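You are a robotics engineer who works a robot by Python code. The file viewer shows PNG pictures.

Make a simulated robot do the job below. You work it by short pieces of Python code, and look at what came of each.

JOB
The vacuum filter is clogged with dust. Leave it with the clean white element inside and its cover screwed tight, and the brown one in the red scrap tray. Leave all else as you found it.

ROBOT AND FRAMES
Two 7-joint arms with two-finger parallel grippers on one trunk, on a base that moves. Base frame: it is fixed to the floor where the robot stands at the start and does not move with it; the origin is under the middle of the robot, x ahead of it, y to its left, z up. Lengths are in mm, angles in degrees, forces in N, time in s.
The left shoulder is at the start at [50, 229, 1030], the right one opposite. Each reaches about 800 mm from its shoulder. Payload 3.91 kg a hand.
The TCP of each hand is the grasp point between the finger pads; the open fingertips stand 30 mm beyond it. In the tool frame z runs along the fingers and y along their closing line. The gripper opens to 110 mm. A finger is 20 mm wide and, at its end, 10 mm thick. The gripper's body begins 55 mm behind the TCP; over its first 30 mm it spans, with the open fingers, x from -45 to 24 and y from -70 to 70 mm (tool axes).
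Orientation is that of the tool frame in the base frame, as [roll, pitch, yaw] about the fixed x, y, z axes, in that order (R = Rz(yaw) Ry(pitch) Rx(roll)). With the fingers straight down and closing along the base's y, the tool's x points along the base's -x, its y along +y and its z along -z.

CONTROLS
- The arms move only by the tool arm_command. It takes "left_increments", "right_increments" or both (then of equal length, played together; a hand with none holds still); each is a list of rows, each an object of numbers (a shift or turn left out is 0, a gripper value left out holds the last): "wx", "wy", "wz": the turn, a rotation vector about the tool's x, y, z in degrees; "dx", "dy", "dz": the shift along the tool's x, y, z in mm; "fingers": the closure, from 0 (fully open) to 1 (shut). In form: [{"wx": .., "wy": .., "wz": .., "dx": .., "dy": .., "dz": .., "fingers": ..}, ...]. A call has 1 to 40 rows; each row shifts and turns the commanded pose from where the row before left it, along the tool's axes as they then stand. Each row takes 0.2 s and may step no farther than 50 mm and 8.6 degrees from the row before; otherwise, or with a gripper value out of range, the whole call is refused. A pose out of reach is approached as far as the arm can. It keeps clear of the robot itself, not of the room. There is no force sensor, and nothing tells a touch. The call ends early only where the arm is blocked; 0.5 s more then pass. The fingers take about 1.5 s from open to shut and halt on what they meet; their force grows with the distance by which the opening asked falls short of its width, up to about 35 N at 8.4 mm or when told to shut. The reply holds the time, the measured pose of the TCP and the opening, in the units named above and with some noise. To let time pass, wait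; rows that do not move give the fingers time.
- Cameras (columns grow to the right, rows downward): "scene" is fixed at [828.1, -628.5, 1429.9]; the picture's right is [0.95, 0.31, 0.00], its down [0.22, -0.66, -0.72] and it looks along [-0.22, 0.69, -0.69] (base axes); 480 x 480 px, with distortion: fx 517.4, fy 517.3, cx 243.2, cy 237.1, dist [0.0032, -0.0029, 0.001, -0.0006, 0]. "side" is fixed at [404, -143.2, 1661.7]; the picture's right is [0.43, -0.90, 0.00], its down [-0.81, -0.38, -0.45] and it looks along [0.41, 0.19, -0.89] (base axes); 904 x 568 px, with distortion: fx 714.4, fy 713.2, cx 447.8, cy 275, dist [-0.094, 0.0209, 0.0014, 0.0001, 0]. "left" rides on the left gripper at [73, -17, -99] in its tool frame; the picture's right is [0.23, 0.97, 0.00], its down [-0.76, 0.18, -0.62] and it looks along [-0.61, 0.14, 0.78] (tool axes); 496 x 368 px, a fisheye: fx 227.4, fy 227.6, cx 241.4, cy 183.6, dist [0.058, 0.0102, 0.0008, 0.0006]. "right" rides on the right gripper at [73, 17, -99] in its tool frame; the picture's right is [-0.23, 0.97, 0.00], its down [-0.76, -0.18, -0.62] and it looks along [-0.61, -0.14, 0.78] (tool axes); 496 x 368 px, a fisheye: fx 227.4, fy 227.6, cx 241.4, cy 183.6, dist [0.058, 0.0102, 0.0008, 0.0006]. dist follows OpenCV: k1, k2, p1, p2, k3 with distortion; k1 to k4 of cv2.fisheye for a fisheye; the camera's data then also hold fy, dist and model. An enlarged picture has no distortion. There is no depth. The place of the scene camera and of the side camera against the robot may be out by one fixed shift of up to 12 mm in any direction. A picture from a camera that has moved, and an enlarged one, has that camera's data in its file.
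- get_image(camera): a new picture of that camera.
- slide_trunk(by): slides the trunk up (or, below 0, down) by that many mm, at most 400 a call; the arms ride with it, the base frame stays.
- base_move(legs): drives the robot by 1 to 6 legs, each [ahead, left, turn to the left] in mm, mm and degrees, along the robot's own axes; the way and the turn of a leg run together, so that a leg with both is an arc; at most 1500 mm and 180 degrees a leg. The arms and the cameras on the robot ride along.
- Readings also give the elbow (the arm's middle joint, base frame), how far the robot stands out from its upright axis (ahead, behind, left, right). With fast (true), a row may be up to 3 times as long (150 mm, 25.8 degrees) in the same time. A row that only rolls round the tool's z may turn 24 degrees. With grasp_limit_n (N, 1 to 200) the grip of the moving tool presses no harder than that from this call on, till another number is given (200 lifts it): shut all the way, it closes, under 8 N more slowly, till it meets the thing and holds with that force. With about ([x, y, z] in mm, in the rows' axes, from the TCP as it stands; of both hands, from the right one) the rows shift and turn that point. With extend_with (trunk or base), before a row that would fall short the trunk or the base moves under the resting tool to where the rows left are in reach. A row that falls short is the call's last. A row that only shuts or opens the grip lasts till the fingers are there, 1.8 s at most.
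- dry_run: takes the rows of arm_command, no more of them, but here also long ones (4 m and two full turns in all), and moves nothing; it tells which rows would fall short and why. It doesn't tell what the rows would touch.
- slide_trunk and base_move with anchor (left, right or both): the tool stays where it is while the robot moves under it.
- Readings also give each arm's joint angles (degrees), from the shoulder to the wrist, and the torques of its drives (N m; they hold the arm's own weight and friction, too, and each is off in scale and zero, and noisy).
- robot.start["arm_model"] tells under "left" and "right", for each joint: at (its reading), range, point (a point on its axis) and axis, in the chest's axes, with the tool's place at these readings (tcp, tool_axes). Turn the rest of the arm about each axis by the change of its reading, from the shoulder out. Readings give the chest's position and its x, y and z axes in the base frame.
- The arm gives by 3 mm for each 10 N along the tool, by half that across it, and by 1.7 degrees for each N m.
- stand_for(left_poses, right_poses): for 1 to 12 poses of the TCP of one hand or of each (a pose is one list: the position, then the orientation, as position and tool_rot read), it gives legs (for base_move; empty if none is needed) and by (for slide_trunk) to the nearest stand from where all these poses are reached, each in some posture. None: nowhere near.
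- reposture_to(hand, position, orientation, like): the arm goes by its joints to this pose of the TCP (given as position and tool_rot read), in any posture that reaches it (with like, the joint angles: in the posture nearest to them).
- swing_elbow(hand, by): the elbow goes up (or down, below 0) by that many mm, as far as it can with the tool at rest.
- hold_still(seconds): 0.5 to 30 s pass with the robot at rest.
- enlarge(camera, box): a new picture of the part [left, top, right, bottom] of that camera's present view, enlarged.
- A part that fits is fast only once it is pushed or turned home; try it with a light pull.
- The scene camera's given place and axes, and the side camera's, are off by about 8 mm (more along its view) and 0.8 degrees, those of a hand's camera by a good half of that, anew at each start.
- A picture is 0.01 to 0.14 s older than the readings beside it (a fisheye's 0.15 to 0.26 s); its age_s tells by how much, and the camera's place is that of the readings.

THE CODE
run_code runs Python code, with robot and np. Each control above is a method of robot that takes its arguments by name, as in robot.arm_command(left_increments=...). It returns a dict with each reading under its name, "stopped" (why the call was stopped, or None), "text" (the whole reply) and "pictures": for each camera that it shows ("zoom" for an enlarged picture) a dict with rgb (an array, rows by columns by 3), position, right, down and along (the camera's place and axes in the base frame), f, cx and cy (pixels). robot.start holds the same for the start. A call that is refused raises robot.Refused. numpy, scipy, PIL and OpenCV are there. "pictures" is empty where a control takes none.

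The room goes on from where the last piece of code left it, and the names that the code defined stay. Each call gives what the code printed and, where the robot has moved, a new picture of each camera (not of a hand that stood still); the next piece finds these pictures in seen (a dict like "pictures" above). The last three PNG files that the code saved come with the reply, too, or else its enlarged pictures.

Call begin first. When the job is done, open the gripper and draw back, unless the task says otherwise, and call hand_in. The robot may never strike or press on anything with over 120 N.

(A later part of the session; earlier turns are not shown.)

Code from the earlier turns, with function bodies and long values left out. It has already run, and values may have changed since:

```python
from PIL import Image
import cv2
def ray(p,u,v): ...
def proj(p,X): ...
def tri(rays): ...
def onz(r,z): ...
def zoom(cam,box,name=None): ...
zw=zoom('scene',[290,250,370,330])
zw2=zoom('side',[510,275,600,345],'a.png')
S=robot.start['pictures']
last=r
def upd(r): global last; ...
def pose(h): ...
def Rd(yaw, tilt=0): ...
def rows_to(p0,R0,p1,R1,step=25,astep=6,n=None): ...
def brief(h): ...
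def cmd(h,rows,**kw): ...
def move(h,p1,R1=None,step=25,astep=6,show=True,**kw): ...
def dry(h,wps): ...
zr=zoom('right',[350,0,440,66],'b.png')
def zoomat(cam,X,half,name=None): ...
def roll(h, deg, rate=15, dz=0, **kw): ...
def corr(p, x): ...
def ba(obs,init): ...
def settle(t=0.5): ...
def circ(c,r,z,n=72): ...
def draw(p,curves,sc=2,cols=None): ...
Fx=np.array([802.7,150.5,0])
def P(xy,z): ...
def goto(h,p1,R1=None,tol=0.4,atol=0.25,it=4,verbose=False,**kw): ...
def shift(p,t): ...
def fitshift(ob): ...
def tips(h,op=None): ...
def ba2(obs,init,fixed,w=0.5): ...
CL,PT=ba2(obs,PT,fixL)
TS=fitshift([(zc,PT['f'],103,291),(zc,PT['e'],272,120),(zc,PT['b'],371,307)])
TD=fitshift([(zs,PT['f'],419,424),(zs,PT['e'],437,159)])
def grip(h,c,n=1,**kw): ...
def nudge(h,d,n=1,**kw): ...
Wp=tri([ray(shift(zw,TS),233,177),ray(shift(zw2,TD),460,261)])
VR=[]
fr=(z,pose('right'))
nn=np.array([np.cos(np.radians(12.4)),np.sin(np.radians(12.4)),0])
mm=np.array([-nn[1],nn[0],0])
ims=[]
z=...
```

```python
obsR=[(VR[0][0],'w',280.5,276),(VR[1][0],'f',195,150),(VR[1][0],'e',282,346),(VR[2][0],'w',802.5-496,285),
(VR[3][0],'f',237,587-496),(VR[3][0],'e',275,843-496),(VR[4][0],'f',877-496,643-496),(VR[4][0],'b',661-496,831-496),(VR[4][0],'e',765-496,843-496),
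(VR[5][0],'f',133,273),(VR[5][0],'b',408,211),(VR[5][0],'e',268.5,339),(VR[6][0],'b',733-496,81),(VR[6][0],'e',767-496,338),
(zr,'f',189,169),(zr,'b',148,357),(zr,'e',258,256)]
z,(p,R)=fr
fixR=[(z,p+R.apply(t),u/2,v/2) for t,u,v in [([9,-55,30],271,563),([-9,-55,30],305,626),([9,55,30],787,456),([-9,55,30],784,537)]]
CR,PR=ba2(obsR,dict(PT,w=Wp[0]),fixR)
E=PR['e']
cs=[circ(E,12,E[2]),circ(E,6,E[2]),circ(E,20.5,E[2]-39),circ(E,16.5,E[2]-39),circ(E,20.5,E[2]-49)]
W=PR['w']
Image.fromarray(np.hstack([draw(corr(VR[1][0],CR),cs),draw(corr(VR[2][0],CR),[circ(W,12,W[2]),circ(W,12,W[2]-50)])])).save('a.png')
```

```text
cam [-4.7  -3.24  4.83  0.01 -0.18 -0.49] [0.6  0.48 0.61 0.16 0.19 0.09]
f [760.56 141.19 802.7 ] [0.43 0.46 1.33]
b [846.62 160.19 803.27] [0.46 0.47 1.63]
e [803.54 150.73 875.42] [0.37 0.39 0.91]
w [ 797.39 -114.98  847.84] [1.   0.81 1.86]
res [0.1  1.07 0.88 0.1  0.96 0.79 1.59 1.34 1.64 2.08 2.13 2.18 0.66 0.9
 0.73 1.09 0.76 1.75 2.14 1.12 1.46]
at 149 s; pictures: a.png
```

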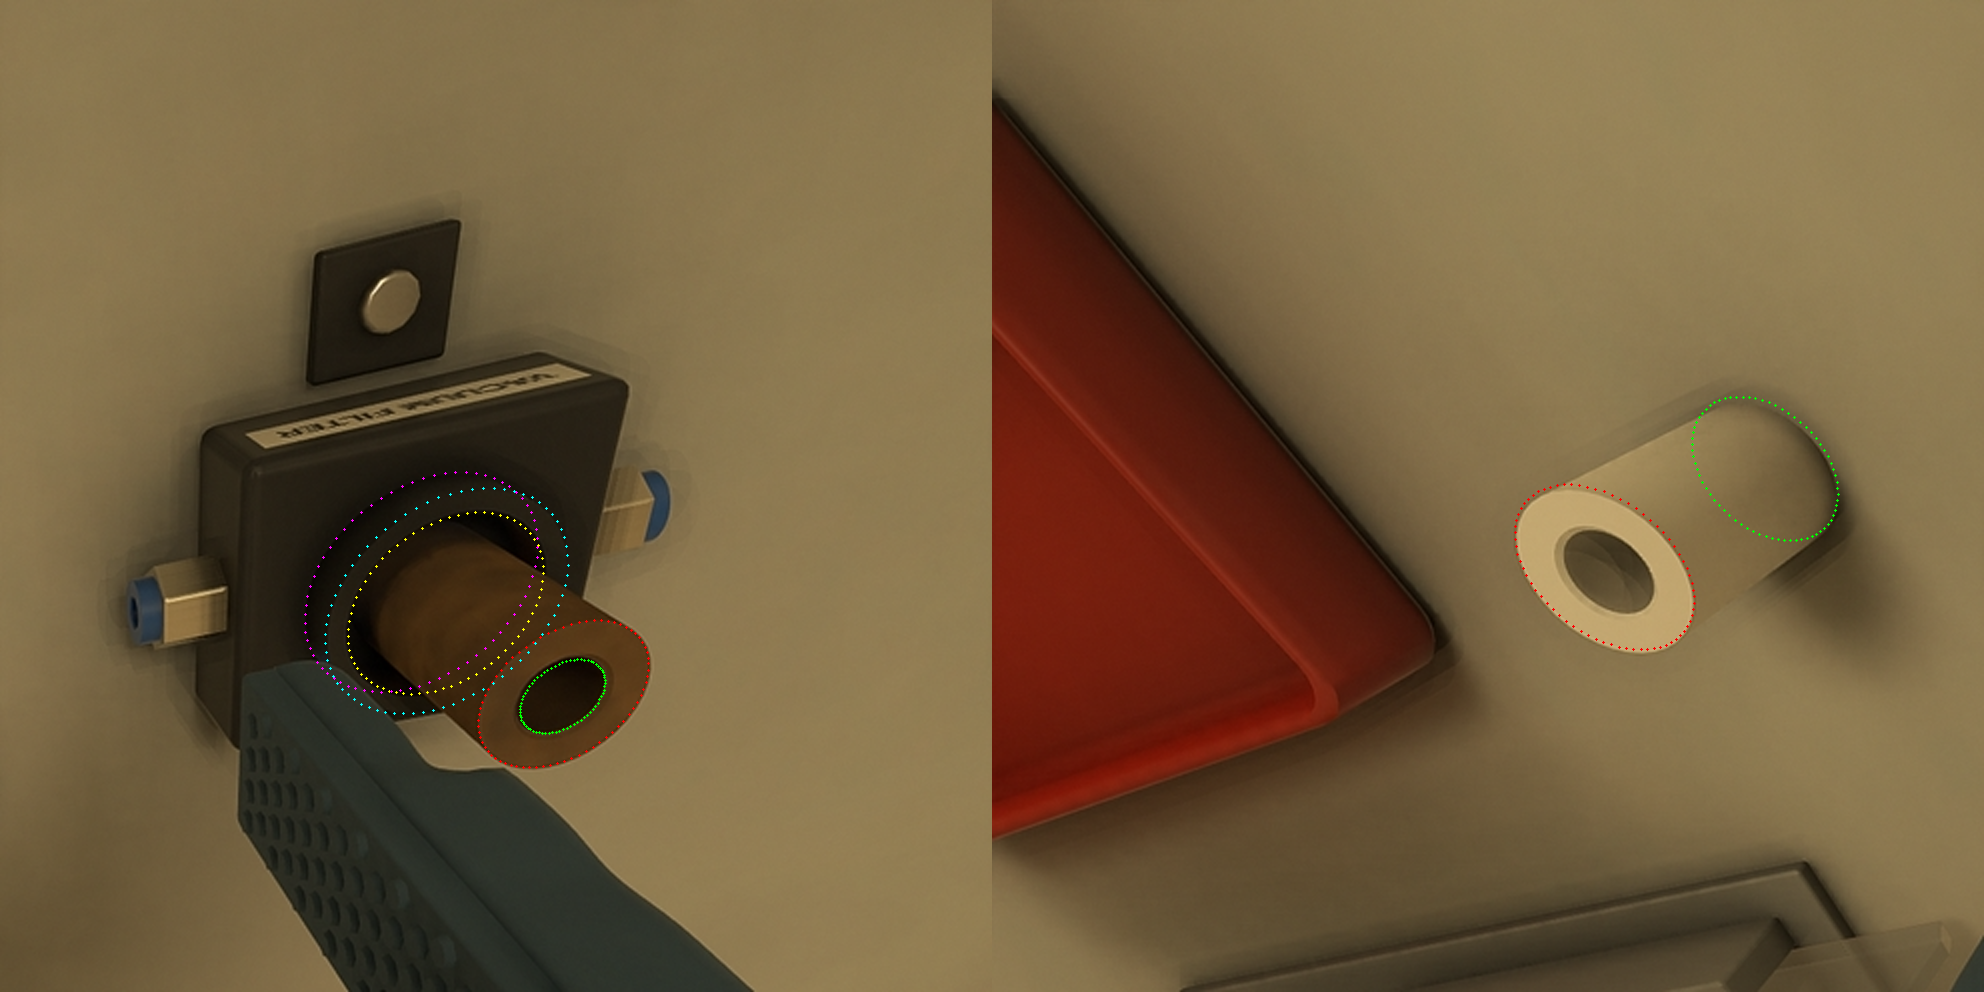

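```python
Ex=np.array([803.3,150.7,0])
grip('right',0.55)
goto('right',P(Ex,920),Rd(12.7),tol=1.0,atol=0.4,it=2)
move('right',P(Ex,880),Rd(12.7),step=8); settle(); brief('right')
z=zoom('right',[185,95,325,205])
p,R=pose('right')
Image.fromarray(draw(corr(z,CR),cs+tips('right'))).save('a.png')
z=zoom('scene',[315,120,405,225],'b.png')
```

```text
right t 150.3 p [800.9, 149.3, 950.2] rot [179.9, 0.0, -167.1] open 49.5 q [93.3, -1.1, -91.3, 67.9, -86.4, 89.9, -111.2] tq [17.11, -0.52, 4.01, 0.54, 0.0, 0.28, -0.1]  
right t 152.7 p [803.2, 150.1, 920.0] rot [180.0, 0.0, -167.2] open 49.5 q [90.0, -1.5, -93.4, 67.3, -88.6, 86.8, -111.3] tq [16.74, -1.07, 4.2, 0.19, 0.06, 0.27, -0.03]  
right t 154.3 p [800.8, 151.5, 880.7] rot [180.0, 0.0, -167.1] open 49.5 q [86.4, -1.9, -95.8, 66.7, -90.9, 83.3, -111.3] tq [17.04, -0.97, 4.1, 0.19, -0.01, 0.19, -0.1]  
right t 154.8 p [801.1, 151.5, 880.6] rot [180.0, 0.0, -167.2] open 49.5 q [86.4, -1.9, -95.8, 66.7, -91.0, 83.3, -111.3] tq [16.66, -1.72, 3.96, 0.77, 0.01, 0.29, -0.06]
at 155 s; pictures: scene, right, side, a.png, b.png
```

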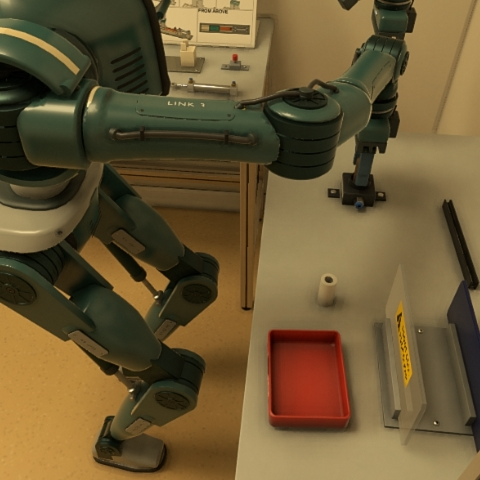

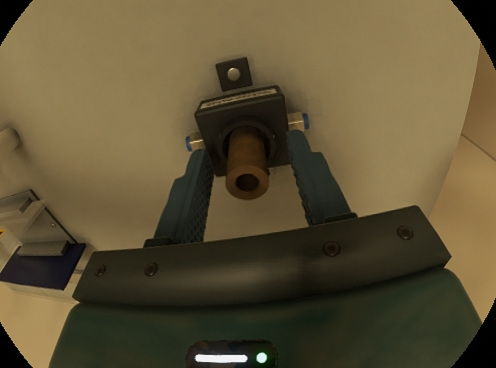

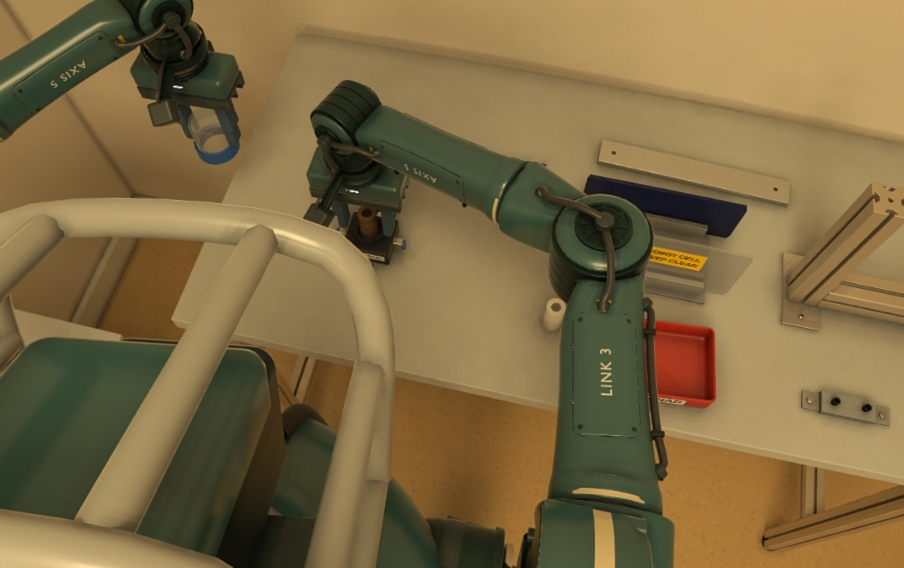

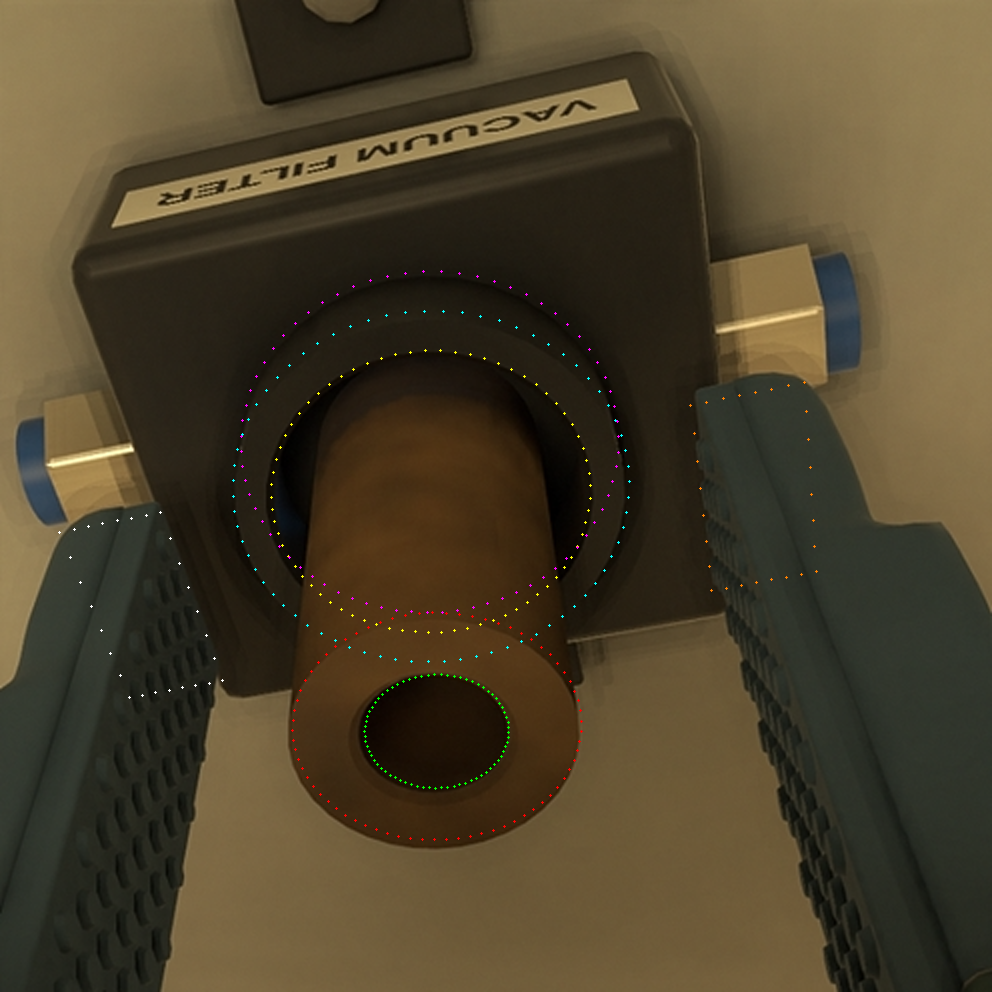

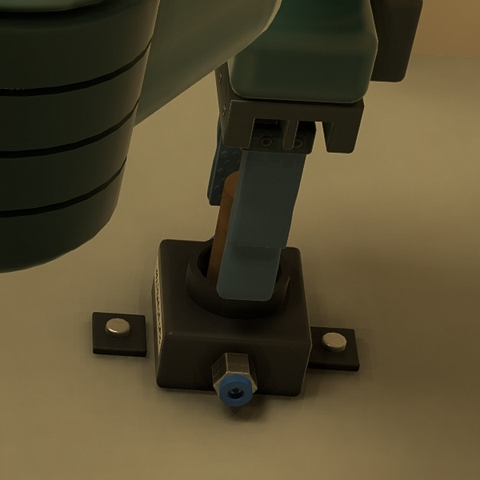

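```python
nudge('right',[1.7,-0.6,-1])
grip('right',1.0,grasp_limit_n=16); settle(); brief('right')
refB=zoom('right',[185,95,325,205],'a.png'); pB=pose('right')
for i in range(3): nudge('right',[0,0,3],n=2)
z=zoom('right',[185,95,325,205],'b.png')
```

```text
right t 155.2 p [803.5, 150.7, 879.7] rot [180.0, 0.0, -167.1] open 49.5 q [86.3, -1.8, -95.8, 66.3, -91.0, 83.2, -111.8] tq [16.98, -0.5, 4.37, 0.2, 0.12, 0.3, -0.06]  
right t 157.0 p [803.6, 150.6, 879.6] rot [179.9, 0.0, -167.6] open 23.6 q [86.3, -1.8, -95.8, 66.3, -91.0, 83.2, -111.4] tq [17.21, -0.94, 4.24, 0.56, 0.05, 0.27, -0.07]  
right t 157.5 p [803.6, 150.6, 879.6] rot [179.9, 0.0, -167.5] open 23.6 q [86.3, -1.8, -95.8, 66.3, -91.0, 83.2, -111.4] tq [17.25, -0.82, 4.26, 0.38, 0.0, 0.21, -0.06]  
right t 158.2 p [803.4, 150.6, 881.7] rot [179.9, 0.0, -167.5] open 23.6 q [86.5, -1.9, -95.7, 66.2, -90.8, 83.4, -111.4] tq [17.6, -1.48, 4.06, 0.63, 0.08, 0.26, -0.06]  
right t 159.4 p [801.9, 151.8, 884.4] rot [179.9, 0.1, -167.6] open 23.6 q [86.9, -1.8, -95.5, 66.6, -90.7, 83.8, -111.0] tq [16.7, -2.7, 4.05, 1.29, 0.53, 0.22, -0.01]  
right t 160.0 p [802.5, 152.2, 886.7] rot [180.0, 0.1, -167.6] open 23.6 q [87.1, -1.8, -95.4, 66.7, -90.7, 83.9, -111.0] tq [16.71, -2.12, 4.3, 1.69, 0.68, 0.14, -0.08]
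at 160 s; pictures: scene, right, side, a.png, b.png
```

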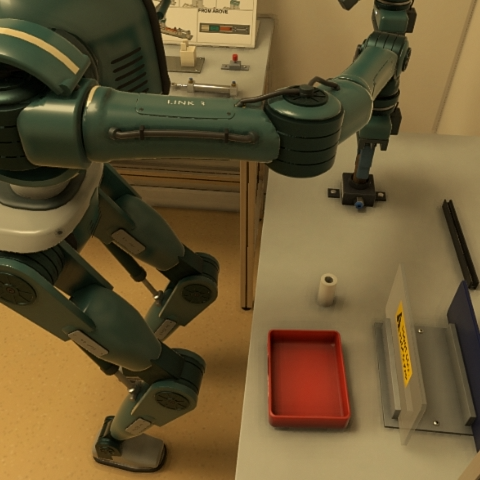

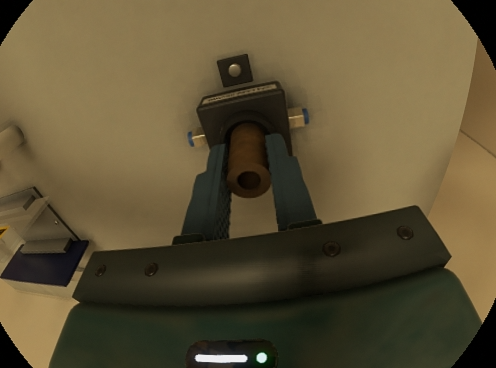

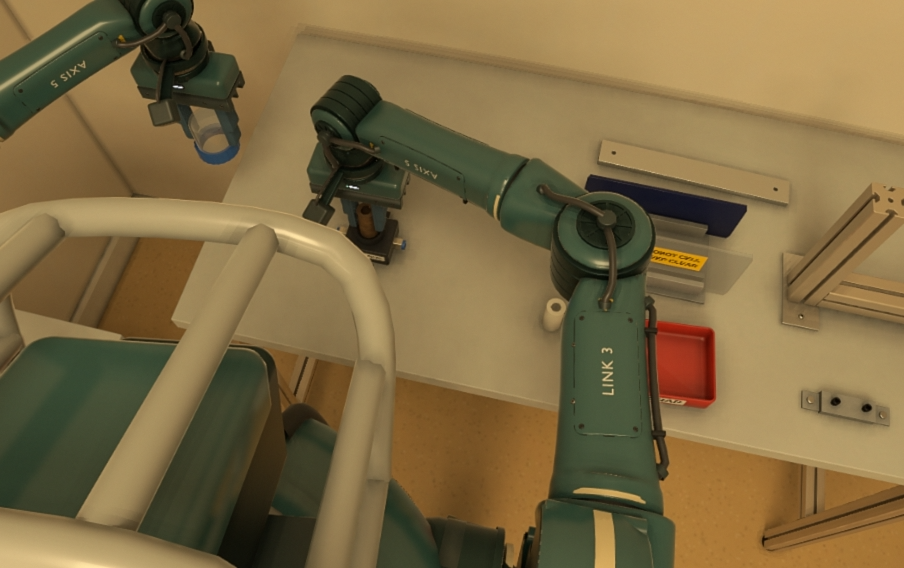

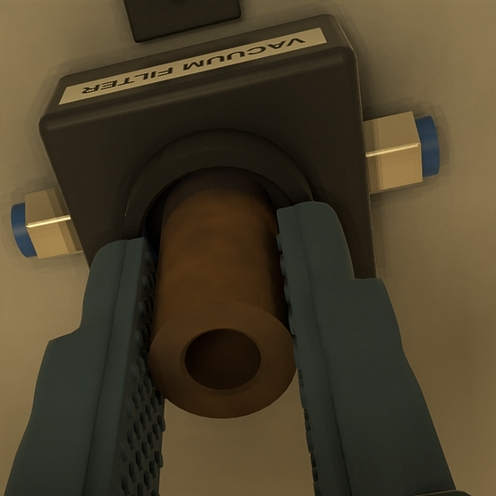

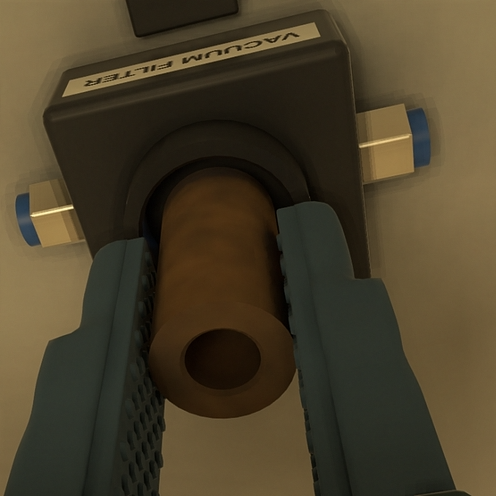

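```python
nudge('right',[0.5,-1.0,4],n=2)
for i in range(3): nudge('right',[0,0,6],n=3)
z=zoom('right',[185,95,325,205],'a.png')
z=zoom('scene',[315,120,405,225],'b.png')
```

```text
right t 160.7 p [803.3, 149.5, 891.3] rot [179.9, 0.2, -167.5] open 23.6 q [87.5, -1.6, -95.1, 67.2, -90.4, 84.2, -110.9] tq [16.44, -1.72, 4.61, 1.39, 0.61, 0.39, -0.05]  
right t 161.6 p [802.6, 151.3, 897.4] rot [179.9, 0.2, -167.5] open 23.6 q [88.0, -1.5, -94.8, 67.4, -90.1, 84.7, -110.8] tq [16.73, -1.25, 4.04, 1.76, 0.55, 0.45, -0.03]  
right t 162.6 p [802.9, 149.9, 902.7] rot [179.9, 0.3, -167.5] open 23.6 q [88.5, -1.4, -94.5, 67.6, -89.8, 85.2, -110.7] tq [17.12, -1.37, 4.29, 1.33, 0.62, 0.55, -0.03]  
right t 164.1 p [802.9, 149.8, 909.4] rot [179.9, -0.1, -167.5] open 23.6 q [89.1, -1.3, -94.0, 67.5, -89.2, 85.9, -110.9] tq [16.81, -0.64, 4.26, 0.23, 0.01, 0.22, -0.11]
at 164 s; pictures: scene, right, side, a.png, b.png
```

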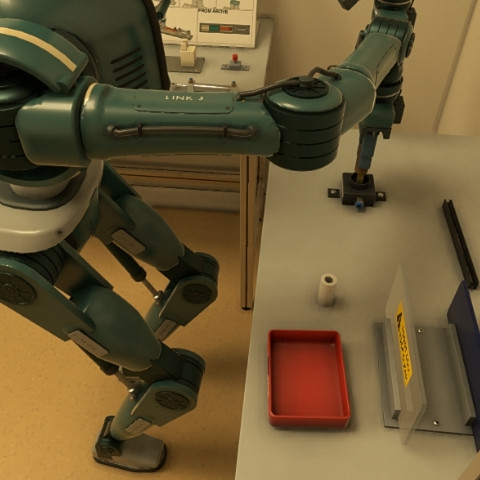

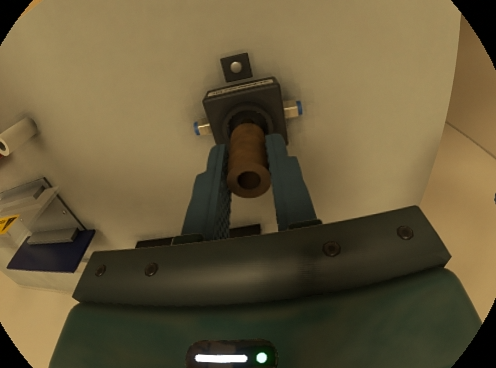

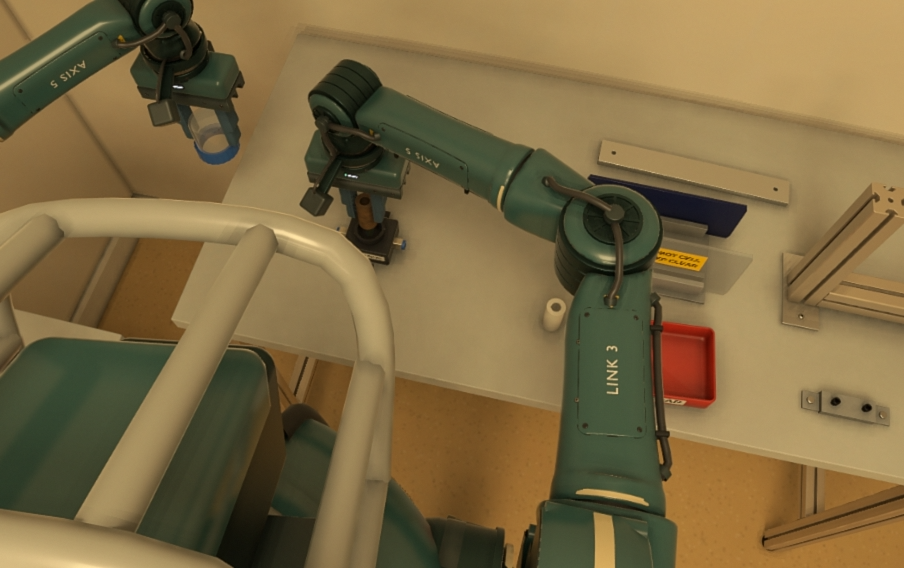

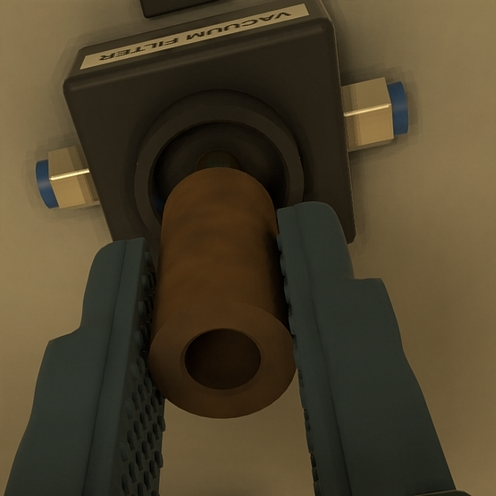

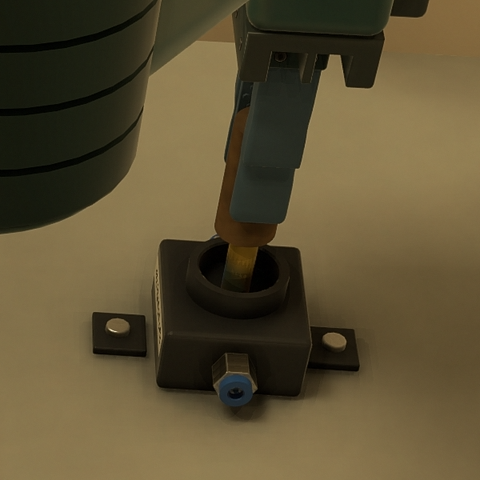

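```python
refB2=z
nudge('right',[0,0,8],n=3)
za=zoom('scene',[315,120,405,225]); refB3=zoom('right',[185,95,325,205]); pB3=pose('right')
nudge('right',[0,0,35],n=5)
zb=zoom('scene',[330,155,390,215])
Image.fromarray(np.hstack([za['rgb'],zb['rgb']])).save('a.png')
z=zoomat('left',[803,150,840],35,'b.png'); zsp_l=z
zsp_s=zb
z=zoom('side',[335,195,410,270],'c.png'); zsp_d=z
```

```text
right t 165.1 p [802.7, 151.5, 919.1] rot [179.9, -0.1, -167.5] open 23.6 q [89.8, -1.5, -93.5, 67.1, -88.7, 86.7, -111.1] tq [17.51, -0.25, 4.54, 0.57, 0.1, 0.27, 0.0]  
right t 166.5 p [801.8, 150.0, 952.9] rot [179.9, -0.1, -167.5] open 23.6 q [93.0, -1.1, -91.3, 67.9, -86.6, 89.7, -110.7] tq [17.18, -0.17, 4.44, 0.45, 0.04, 0.27, -0.04]
at 167 s; pictures: scene, right, side, a.png, b.png, c.png
```

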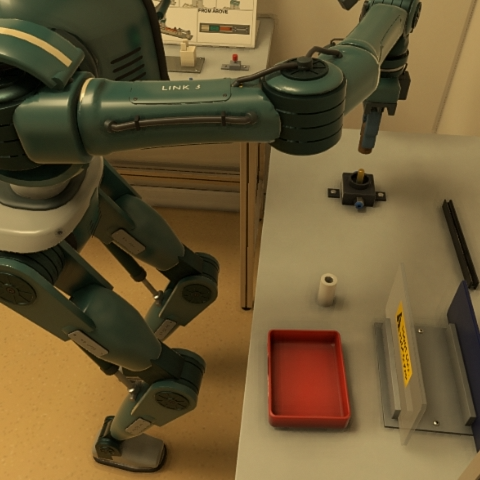

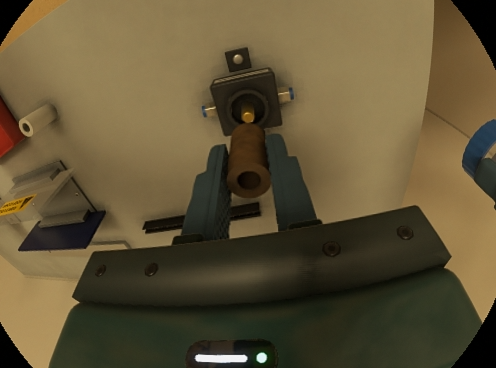

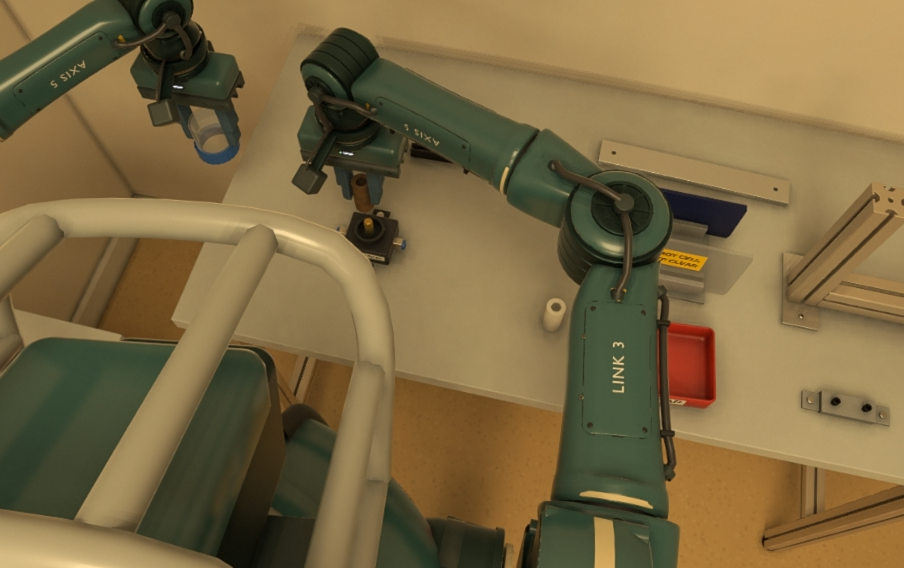

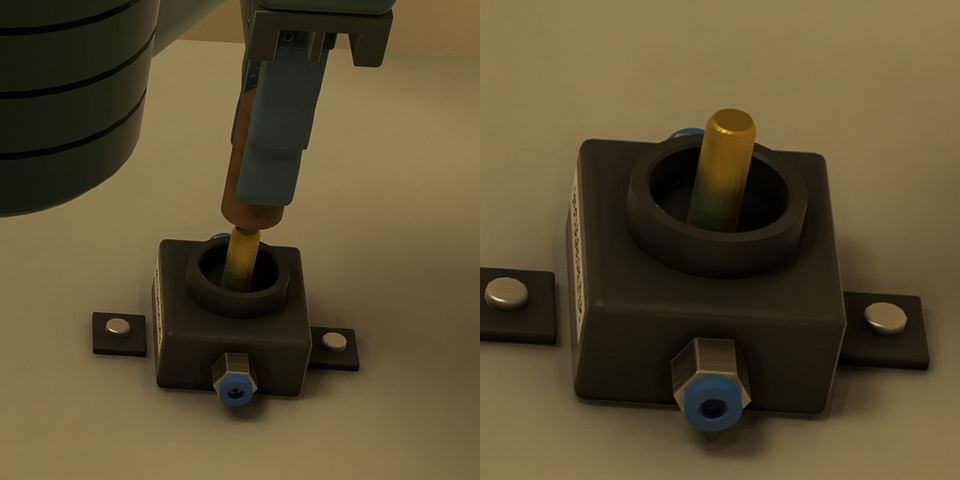

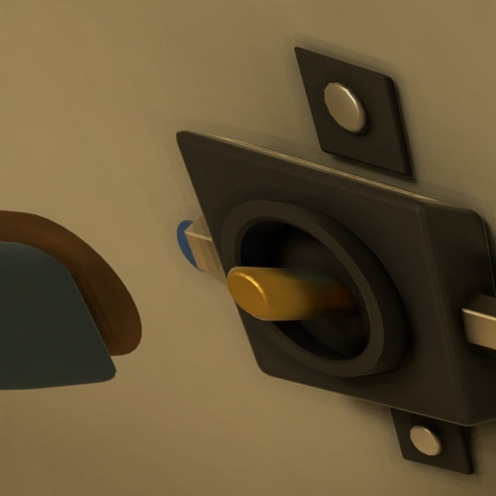

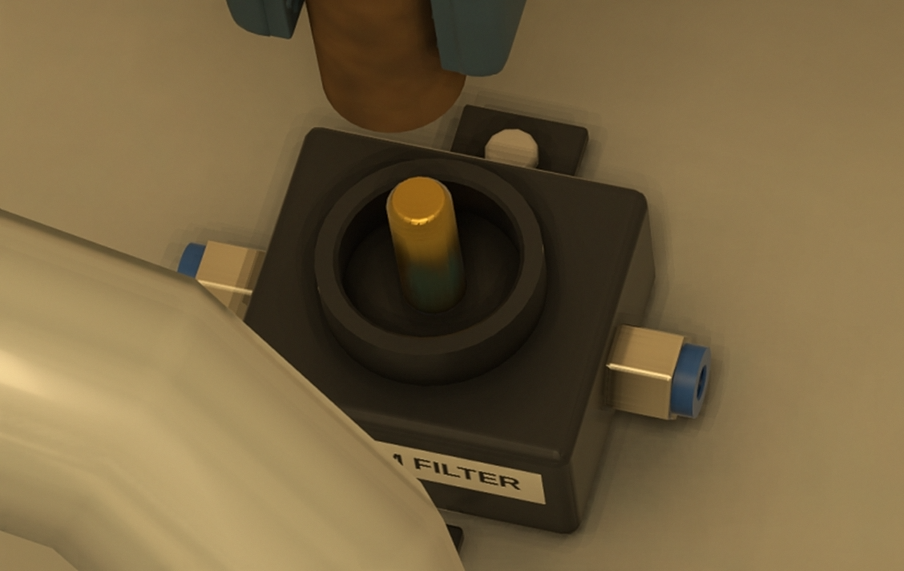

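```python
move('right',[799,-262,950],Rd(12.7),step=20); settle()
move('right',[799,-262,875],Rd(12.7),step=12); settle(); brief('right')
pr=corr(robot.get_image(camera='right')['pictures']['right'],CR)
z=zoom('right',[130,20,370,240],'a.png')
```

```text
right t 171.2 p [799.6, -263.8, 947.5] rot [179.9, -0.1, -167.5] open 23.6 q [92.6, 73.5, -91.5, 115.9, -88.7, 90.6, -137.3] tq [10.07, -0.9, 4.85, 0.13, -0.11, 0.38, 0.0]  
right t 173.5 p [800.5, -260.8, 877.0] rot [179.9, 0.2, -167.5] open 23.6 q [84.1, 72.3, -95.2, 115.0, -96.4, 80.7, -136.4] tq [9.6, 0.34, 3.88, 0.78, 0.0, 0.21, -0.12]  
right t 174.0 p [800.8, -261.2, 876.8] rot [179.9, 0.2, -167.5] open 23.6 q [84.1, 72.3, -95.2, 115.0, -96.4, 80.7, -136.5] tq [10.5, -0.03, 4.04, 0.77, 0.01, 0.25, -0.07]
at 174 s; pictures: scene, right, side, a.png
```

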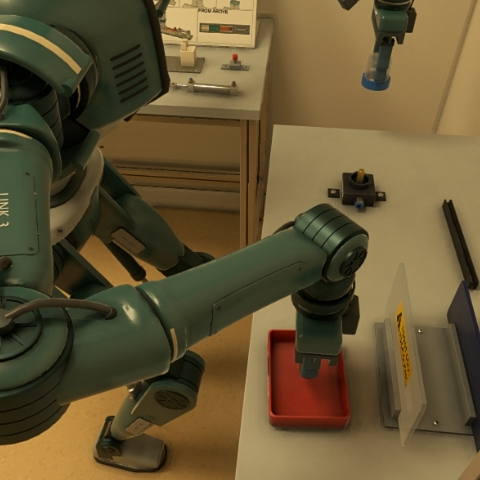

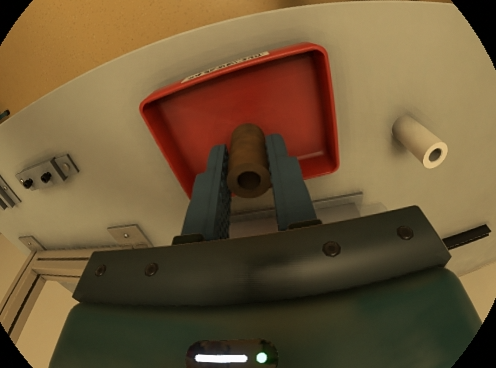

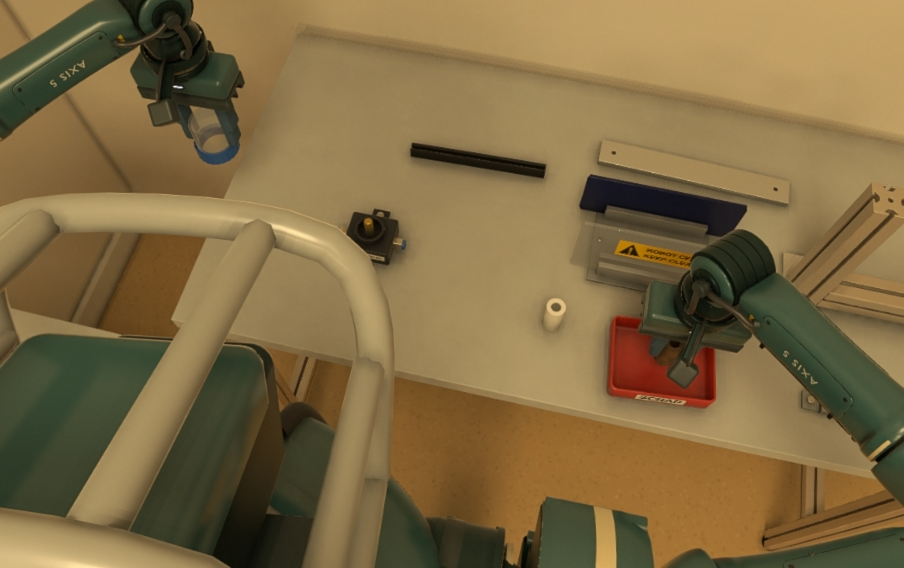

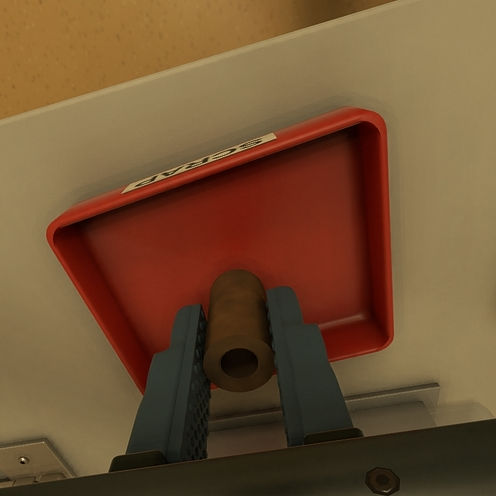

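```python
nudge('right',[0,0,-16],n=4)
def tq(h,n=3):
    a=[]
    for i in range(n): settle(); a.append(last[h+'_joint torques'])
    return np.mean(a,0)
t0=tq('right'); print(t0.round(2))
for i in range(8):
    nudge('right',[0,0,-1.5]); t=tq('right',2); print('   ',(t-t0).round(2),last['right_position'])
    if (t-t0)[0]+(t-t0)[2]<-1.8: break
z=zoom('right',[185,95,325,205],'a.png')
```

```text
right t 175.2 p [800.5, -260.8, 860.9] rot [179.9, 0.1, -167.5] open 23.6 q [82.1, 71.6, -96.0, 113.9, -98.0, 78.5, -136.5] tq [9.93, -0.31, 3.65, 0.27, -0.04, 0.2, -0.06]  
[10.37  0.34  4.29  1.18  0.03  0.25 -0.06]
right t 177.1 p [801.6, -262.0, 860.1] rot [179.9, 0.1, -167.5] open 23.6 q [82.0, 71.6, -96.1, 113.9, -98.1, 78.4, -136.4] tq [9.58, -0.15, 4.0, 0.92, -0.02, 0.16, -0.02]  
    [-0.19 -0.2   0.05  0.15 -0.    0.04 -0.02] [801.6, -261.9, 860.1]
right t 178.6 p [800.0, -261.3, 858.0] rot [179.9, 0.2, -167.5] open 23.6 q [81.9, 71.5, -96.1, 113.8, -98.2, 78.2, -136.4] tq [9.47, 0.01, 4.58, 0.76, -0.04, 0.17, -0.05]  
    [-0.19 -0.18  0.15 -0.26 -0.04 -0.05 -0.  ] [800.0, -261.2, 857.9]
right t 180.2 p [800.0, -260.6, 856.4] rot [179.9, 0.2, -167.5] open 23.6 q [86.9, 71.4, -101.3, 114.0, -97.0, 77.1, -136.3] tq [9.77, -0.1, 4.37, 0.4, -0.04, 0.17, -0.09]  
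    [-0.45 -0.86 -0.19 -0.19 -0.04 -0.01 -0.04] [800.0, -260.8, 856.0]
right t 181.7 p [800.3, -259.8, 855.3] rot [179.9, 0.2, -167.5] open 23.6 q [86.7, 71.4, -101.3, 113.9, -97.1, 77.0, -136.3] tq [9.65, -0.65, 3.99, 0.64, -0.07, 0.18, -0.06]  
    [-0.28 -0.66 -0.03 -0.38  0.03  0.   -0.04] [800.3, -259.8, 855.3]
right t 183.2 p [802.0, -260.6, 854.5] rot [179.9, 0.1, -167.5] open 23.6 q [86.5, 71.2, -101.4, 113.6, -97.1, 76.8, -136.3] tq [9.78, -0.82, 4.09, 0.63, -0.02, 0.23, -0.13]  
    [-0.02 -0.26 -0.04 -0.48 -0.04 -0.02 -0.03] [801.9, -260.6, 854.5]
right t 184.6 p [802.7, -260.0, 854.4] rot [179.9, 0.2, -167.5] open 23.6 q [86.4, 71.1, -101.4, 113.6, -97.2, 76.7, -136.3] tq [9.83, -0.71, 4.23, 0.51, -0.04, 0.22, -0.07]  
    [ 0.11 -0.86 -0.05 -0.34  0.   -0.01 -0.02] [802.7, -259.9, 854.4]
right t 186.1 p [801.1, -259.8, 854.2] rot [179.9, 0.2, -167.5] open 23.6 q [86.3, 71.3, -101.4, 113.8, -97.4, 76.6, -136.2] tq [8.68, 0.31, 3.59, 1.33, 0.13, 0.26, -0.06]  
    [-1.41 -0.2  -0.98  0.19  0.13  0.04  0.01] [800.8, -259.9, 854.2]
at 187 s; pictures: scene, right, side, a.png
```

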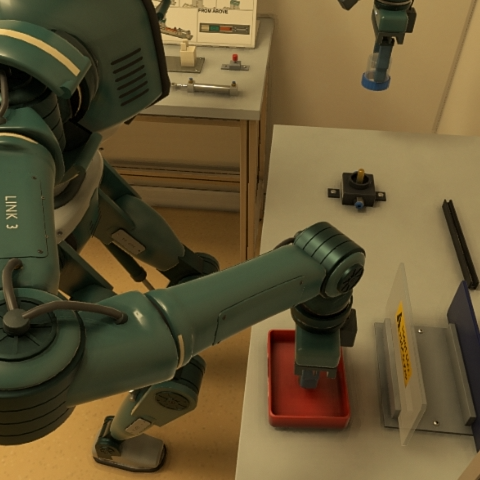

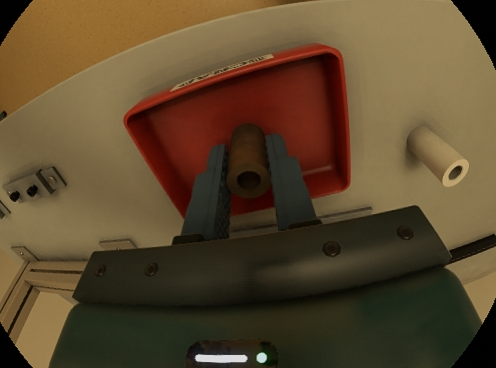

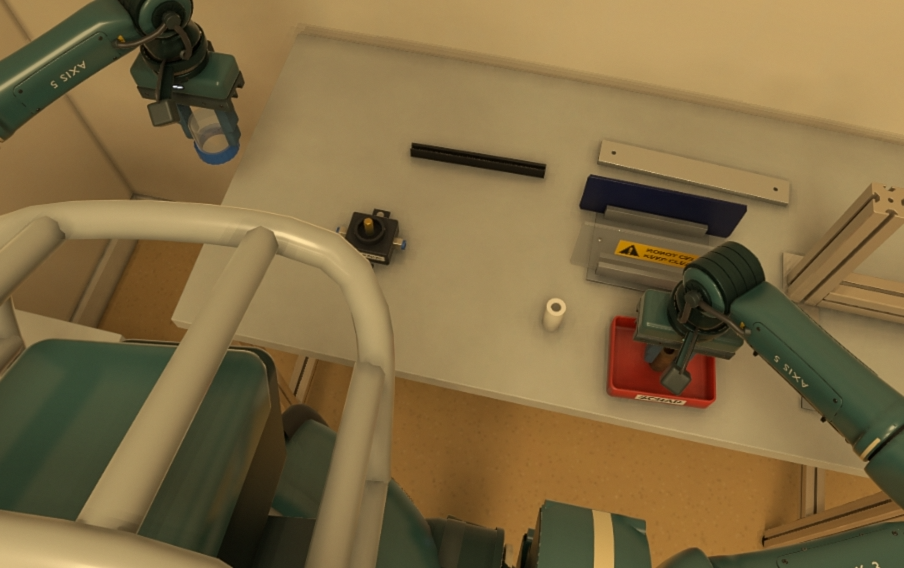

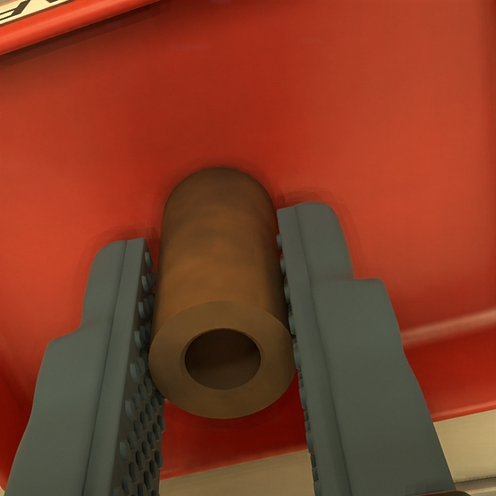

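```python
nudge('right',[0,0,1.2])
cmd('right',[dict(fingers=f) for f in (0.8,0.77,0.73,0.68,0.62,0.55)]); settle(); brief('right')
nudge('right',[0,0,65],n=6)
za=zoom('scene',[255,320,365,440])
move('right',P(W,915),Rd(12.7),step=20); settle(); brief('right')
zW=zoom('right',[185,75,325,205]); 
Image.fromarray(za['rgb']).save('a.png')
Image.fromarray(draw(corr(zW,CR),[circ(W,12,W[2]),circ(W,12,W[2]-50)])).save('b.png')
```

```text
right t 187.7 p [801.5, -259.7, 854.2] rot [179.9, 0.1, -167.5] open 23.6 q [86.3, 71.1, -101.4, 113.6, -97.2, 76.7, -136.3] tq [10.36, -0.89, 4.12, 0.94, 0.08, 0.24, -0.06]  
right t 190.2 p [801.6, -259.8, 852.2] rot [-179.8, 0.2, -167.5] open 49.5 q [86.3, 70.9, -101.4, 113.7, -97.5, 76.9, -136.0] tq [10.37, -0.16, 4.17, 1.04, 0.01, 0.22, -0.08]  
right t 191.9 p [800.1, -261.2, 917.9] rot [-179.8, 0.2, -167.5] open 49.5 q [92.2, 72.9, -95.9, 116.1, -91.4, 86.2, -136.5] tq [9.91, -1.54, 4.46, 0.5, 0.05, 0.34, -0.03]  
right t 194.0 p [797.0, -113.3, 913.5] rot [179.8, 0.1, -167.2] open 49.5 q [90.6, 47.8, -94.9, 111.9, -91.3, 85.5, -116.1] tq [13.75, -0.54, 4.33, 1.08, 0.08, 0.28, -0.1]  
right t 194.5 p [796.9, -113.6, 913.7] rot [179.7, 0.1, -167.1] open 49.5 q [90.6, 47.9, -94.9, 111.9, -91.4, 85.4, -116.1] tq [13.0, 0.08, 4.56, 0.74, -0.03, 0.22, -0.02]
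at 194 s; pictures: scene, right, side, a.png, b.png
```

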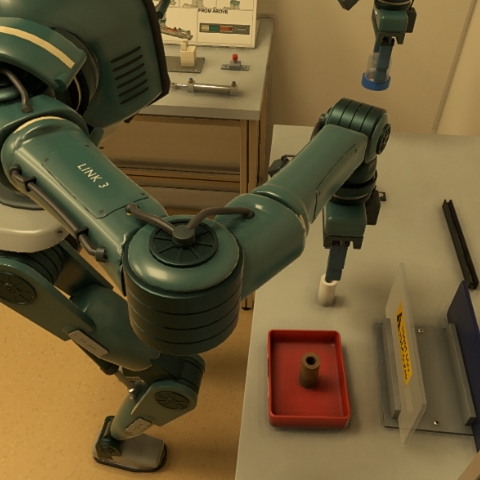

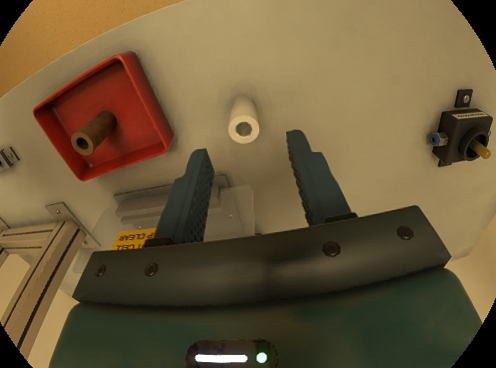

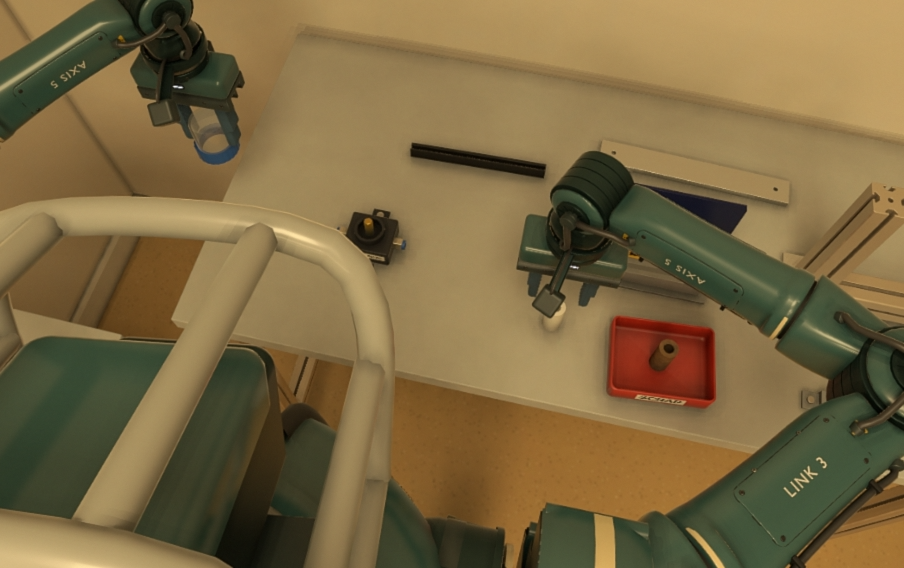

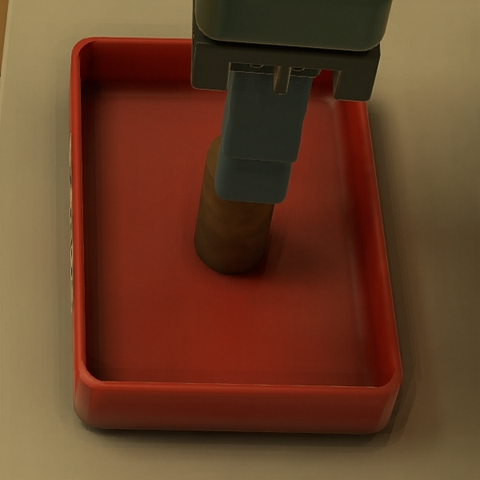

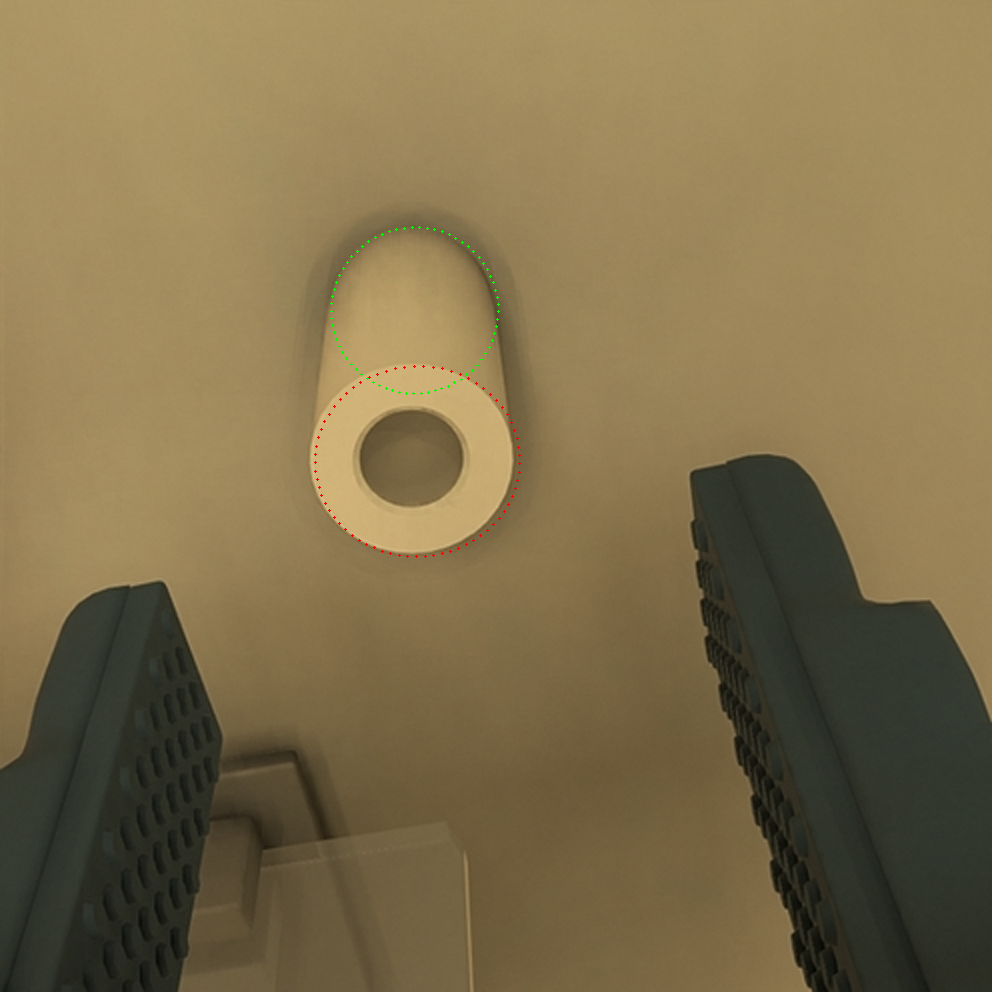

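```python
Wx=np.array([797.2,-115.5,0])
move('right',P(Wx,880),Rd(12.7),step=10); settle()
move('right',P(Wx,851),Rd(12.7),step=6); settle(); brief('right')
z=zoom('right',[185,95,325,205])
Image.fromarray(np.hstack([z['rgb'],refB['rgb']])).save('a.png')
```

```text
right t 195.8 p [797.2, -115.6, 881.7] rot [-179.9, 0.1, -167.5] open 49.5 q [87.0, 47.6, -96.9, 111.0, -95.4, 82.4, -115.8] tq [13.04, -0.77, 4.32, 0.66, 0.0, 0.25, 0.02]  
right t 197.9 p [798.0, -114.5, 851.6] rot [-179.7, -0.4, -167.0] open 49.5 q [86.8, 46.4, -101.6, 109.3, -96.6, 78.1, -116.3] tq [13.19, -0.34, 4.34, 0.73, -0.08, 0.22, -0.01]  
right t 198.4 p [797.9, -114.4, 851.7] rot [-179.7, -0.4, -167.0] open 49.5 q [86.8, 46.3, -101.6, 109.3, -96.6, 78.1, -116.3] tq [13.8, -0.39, 4.31, 0.76, 0.03, 0.24, -0.13]
at 198 s; pictures: scene, right, side, a.png
```

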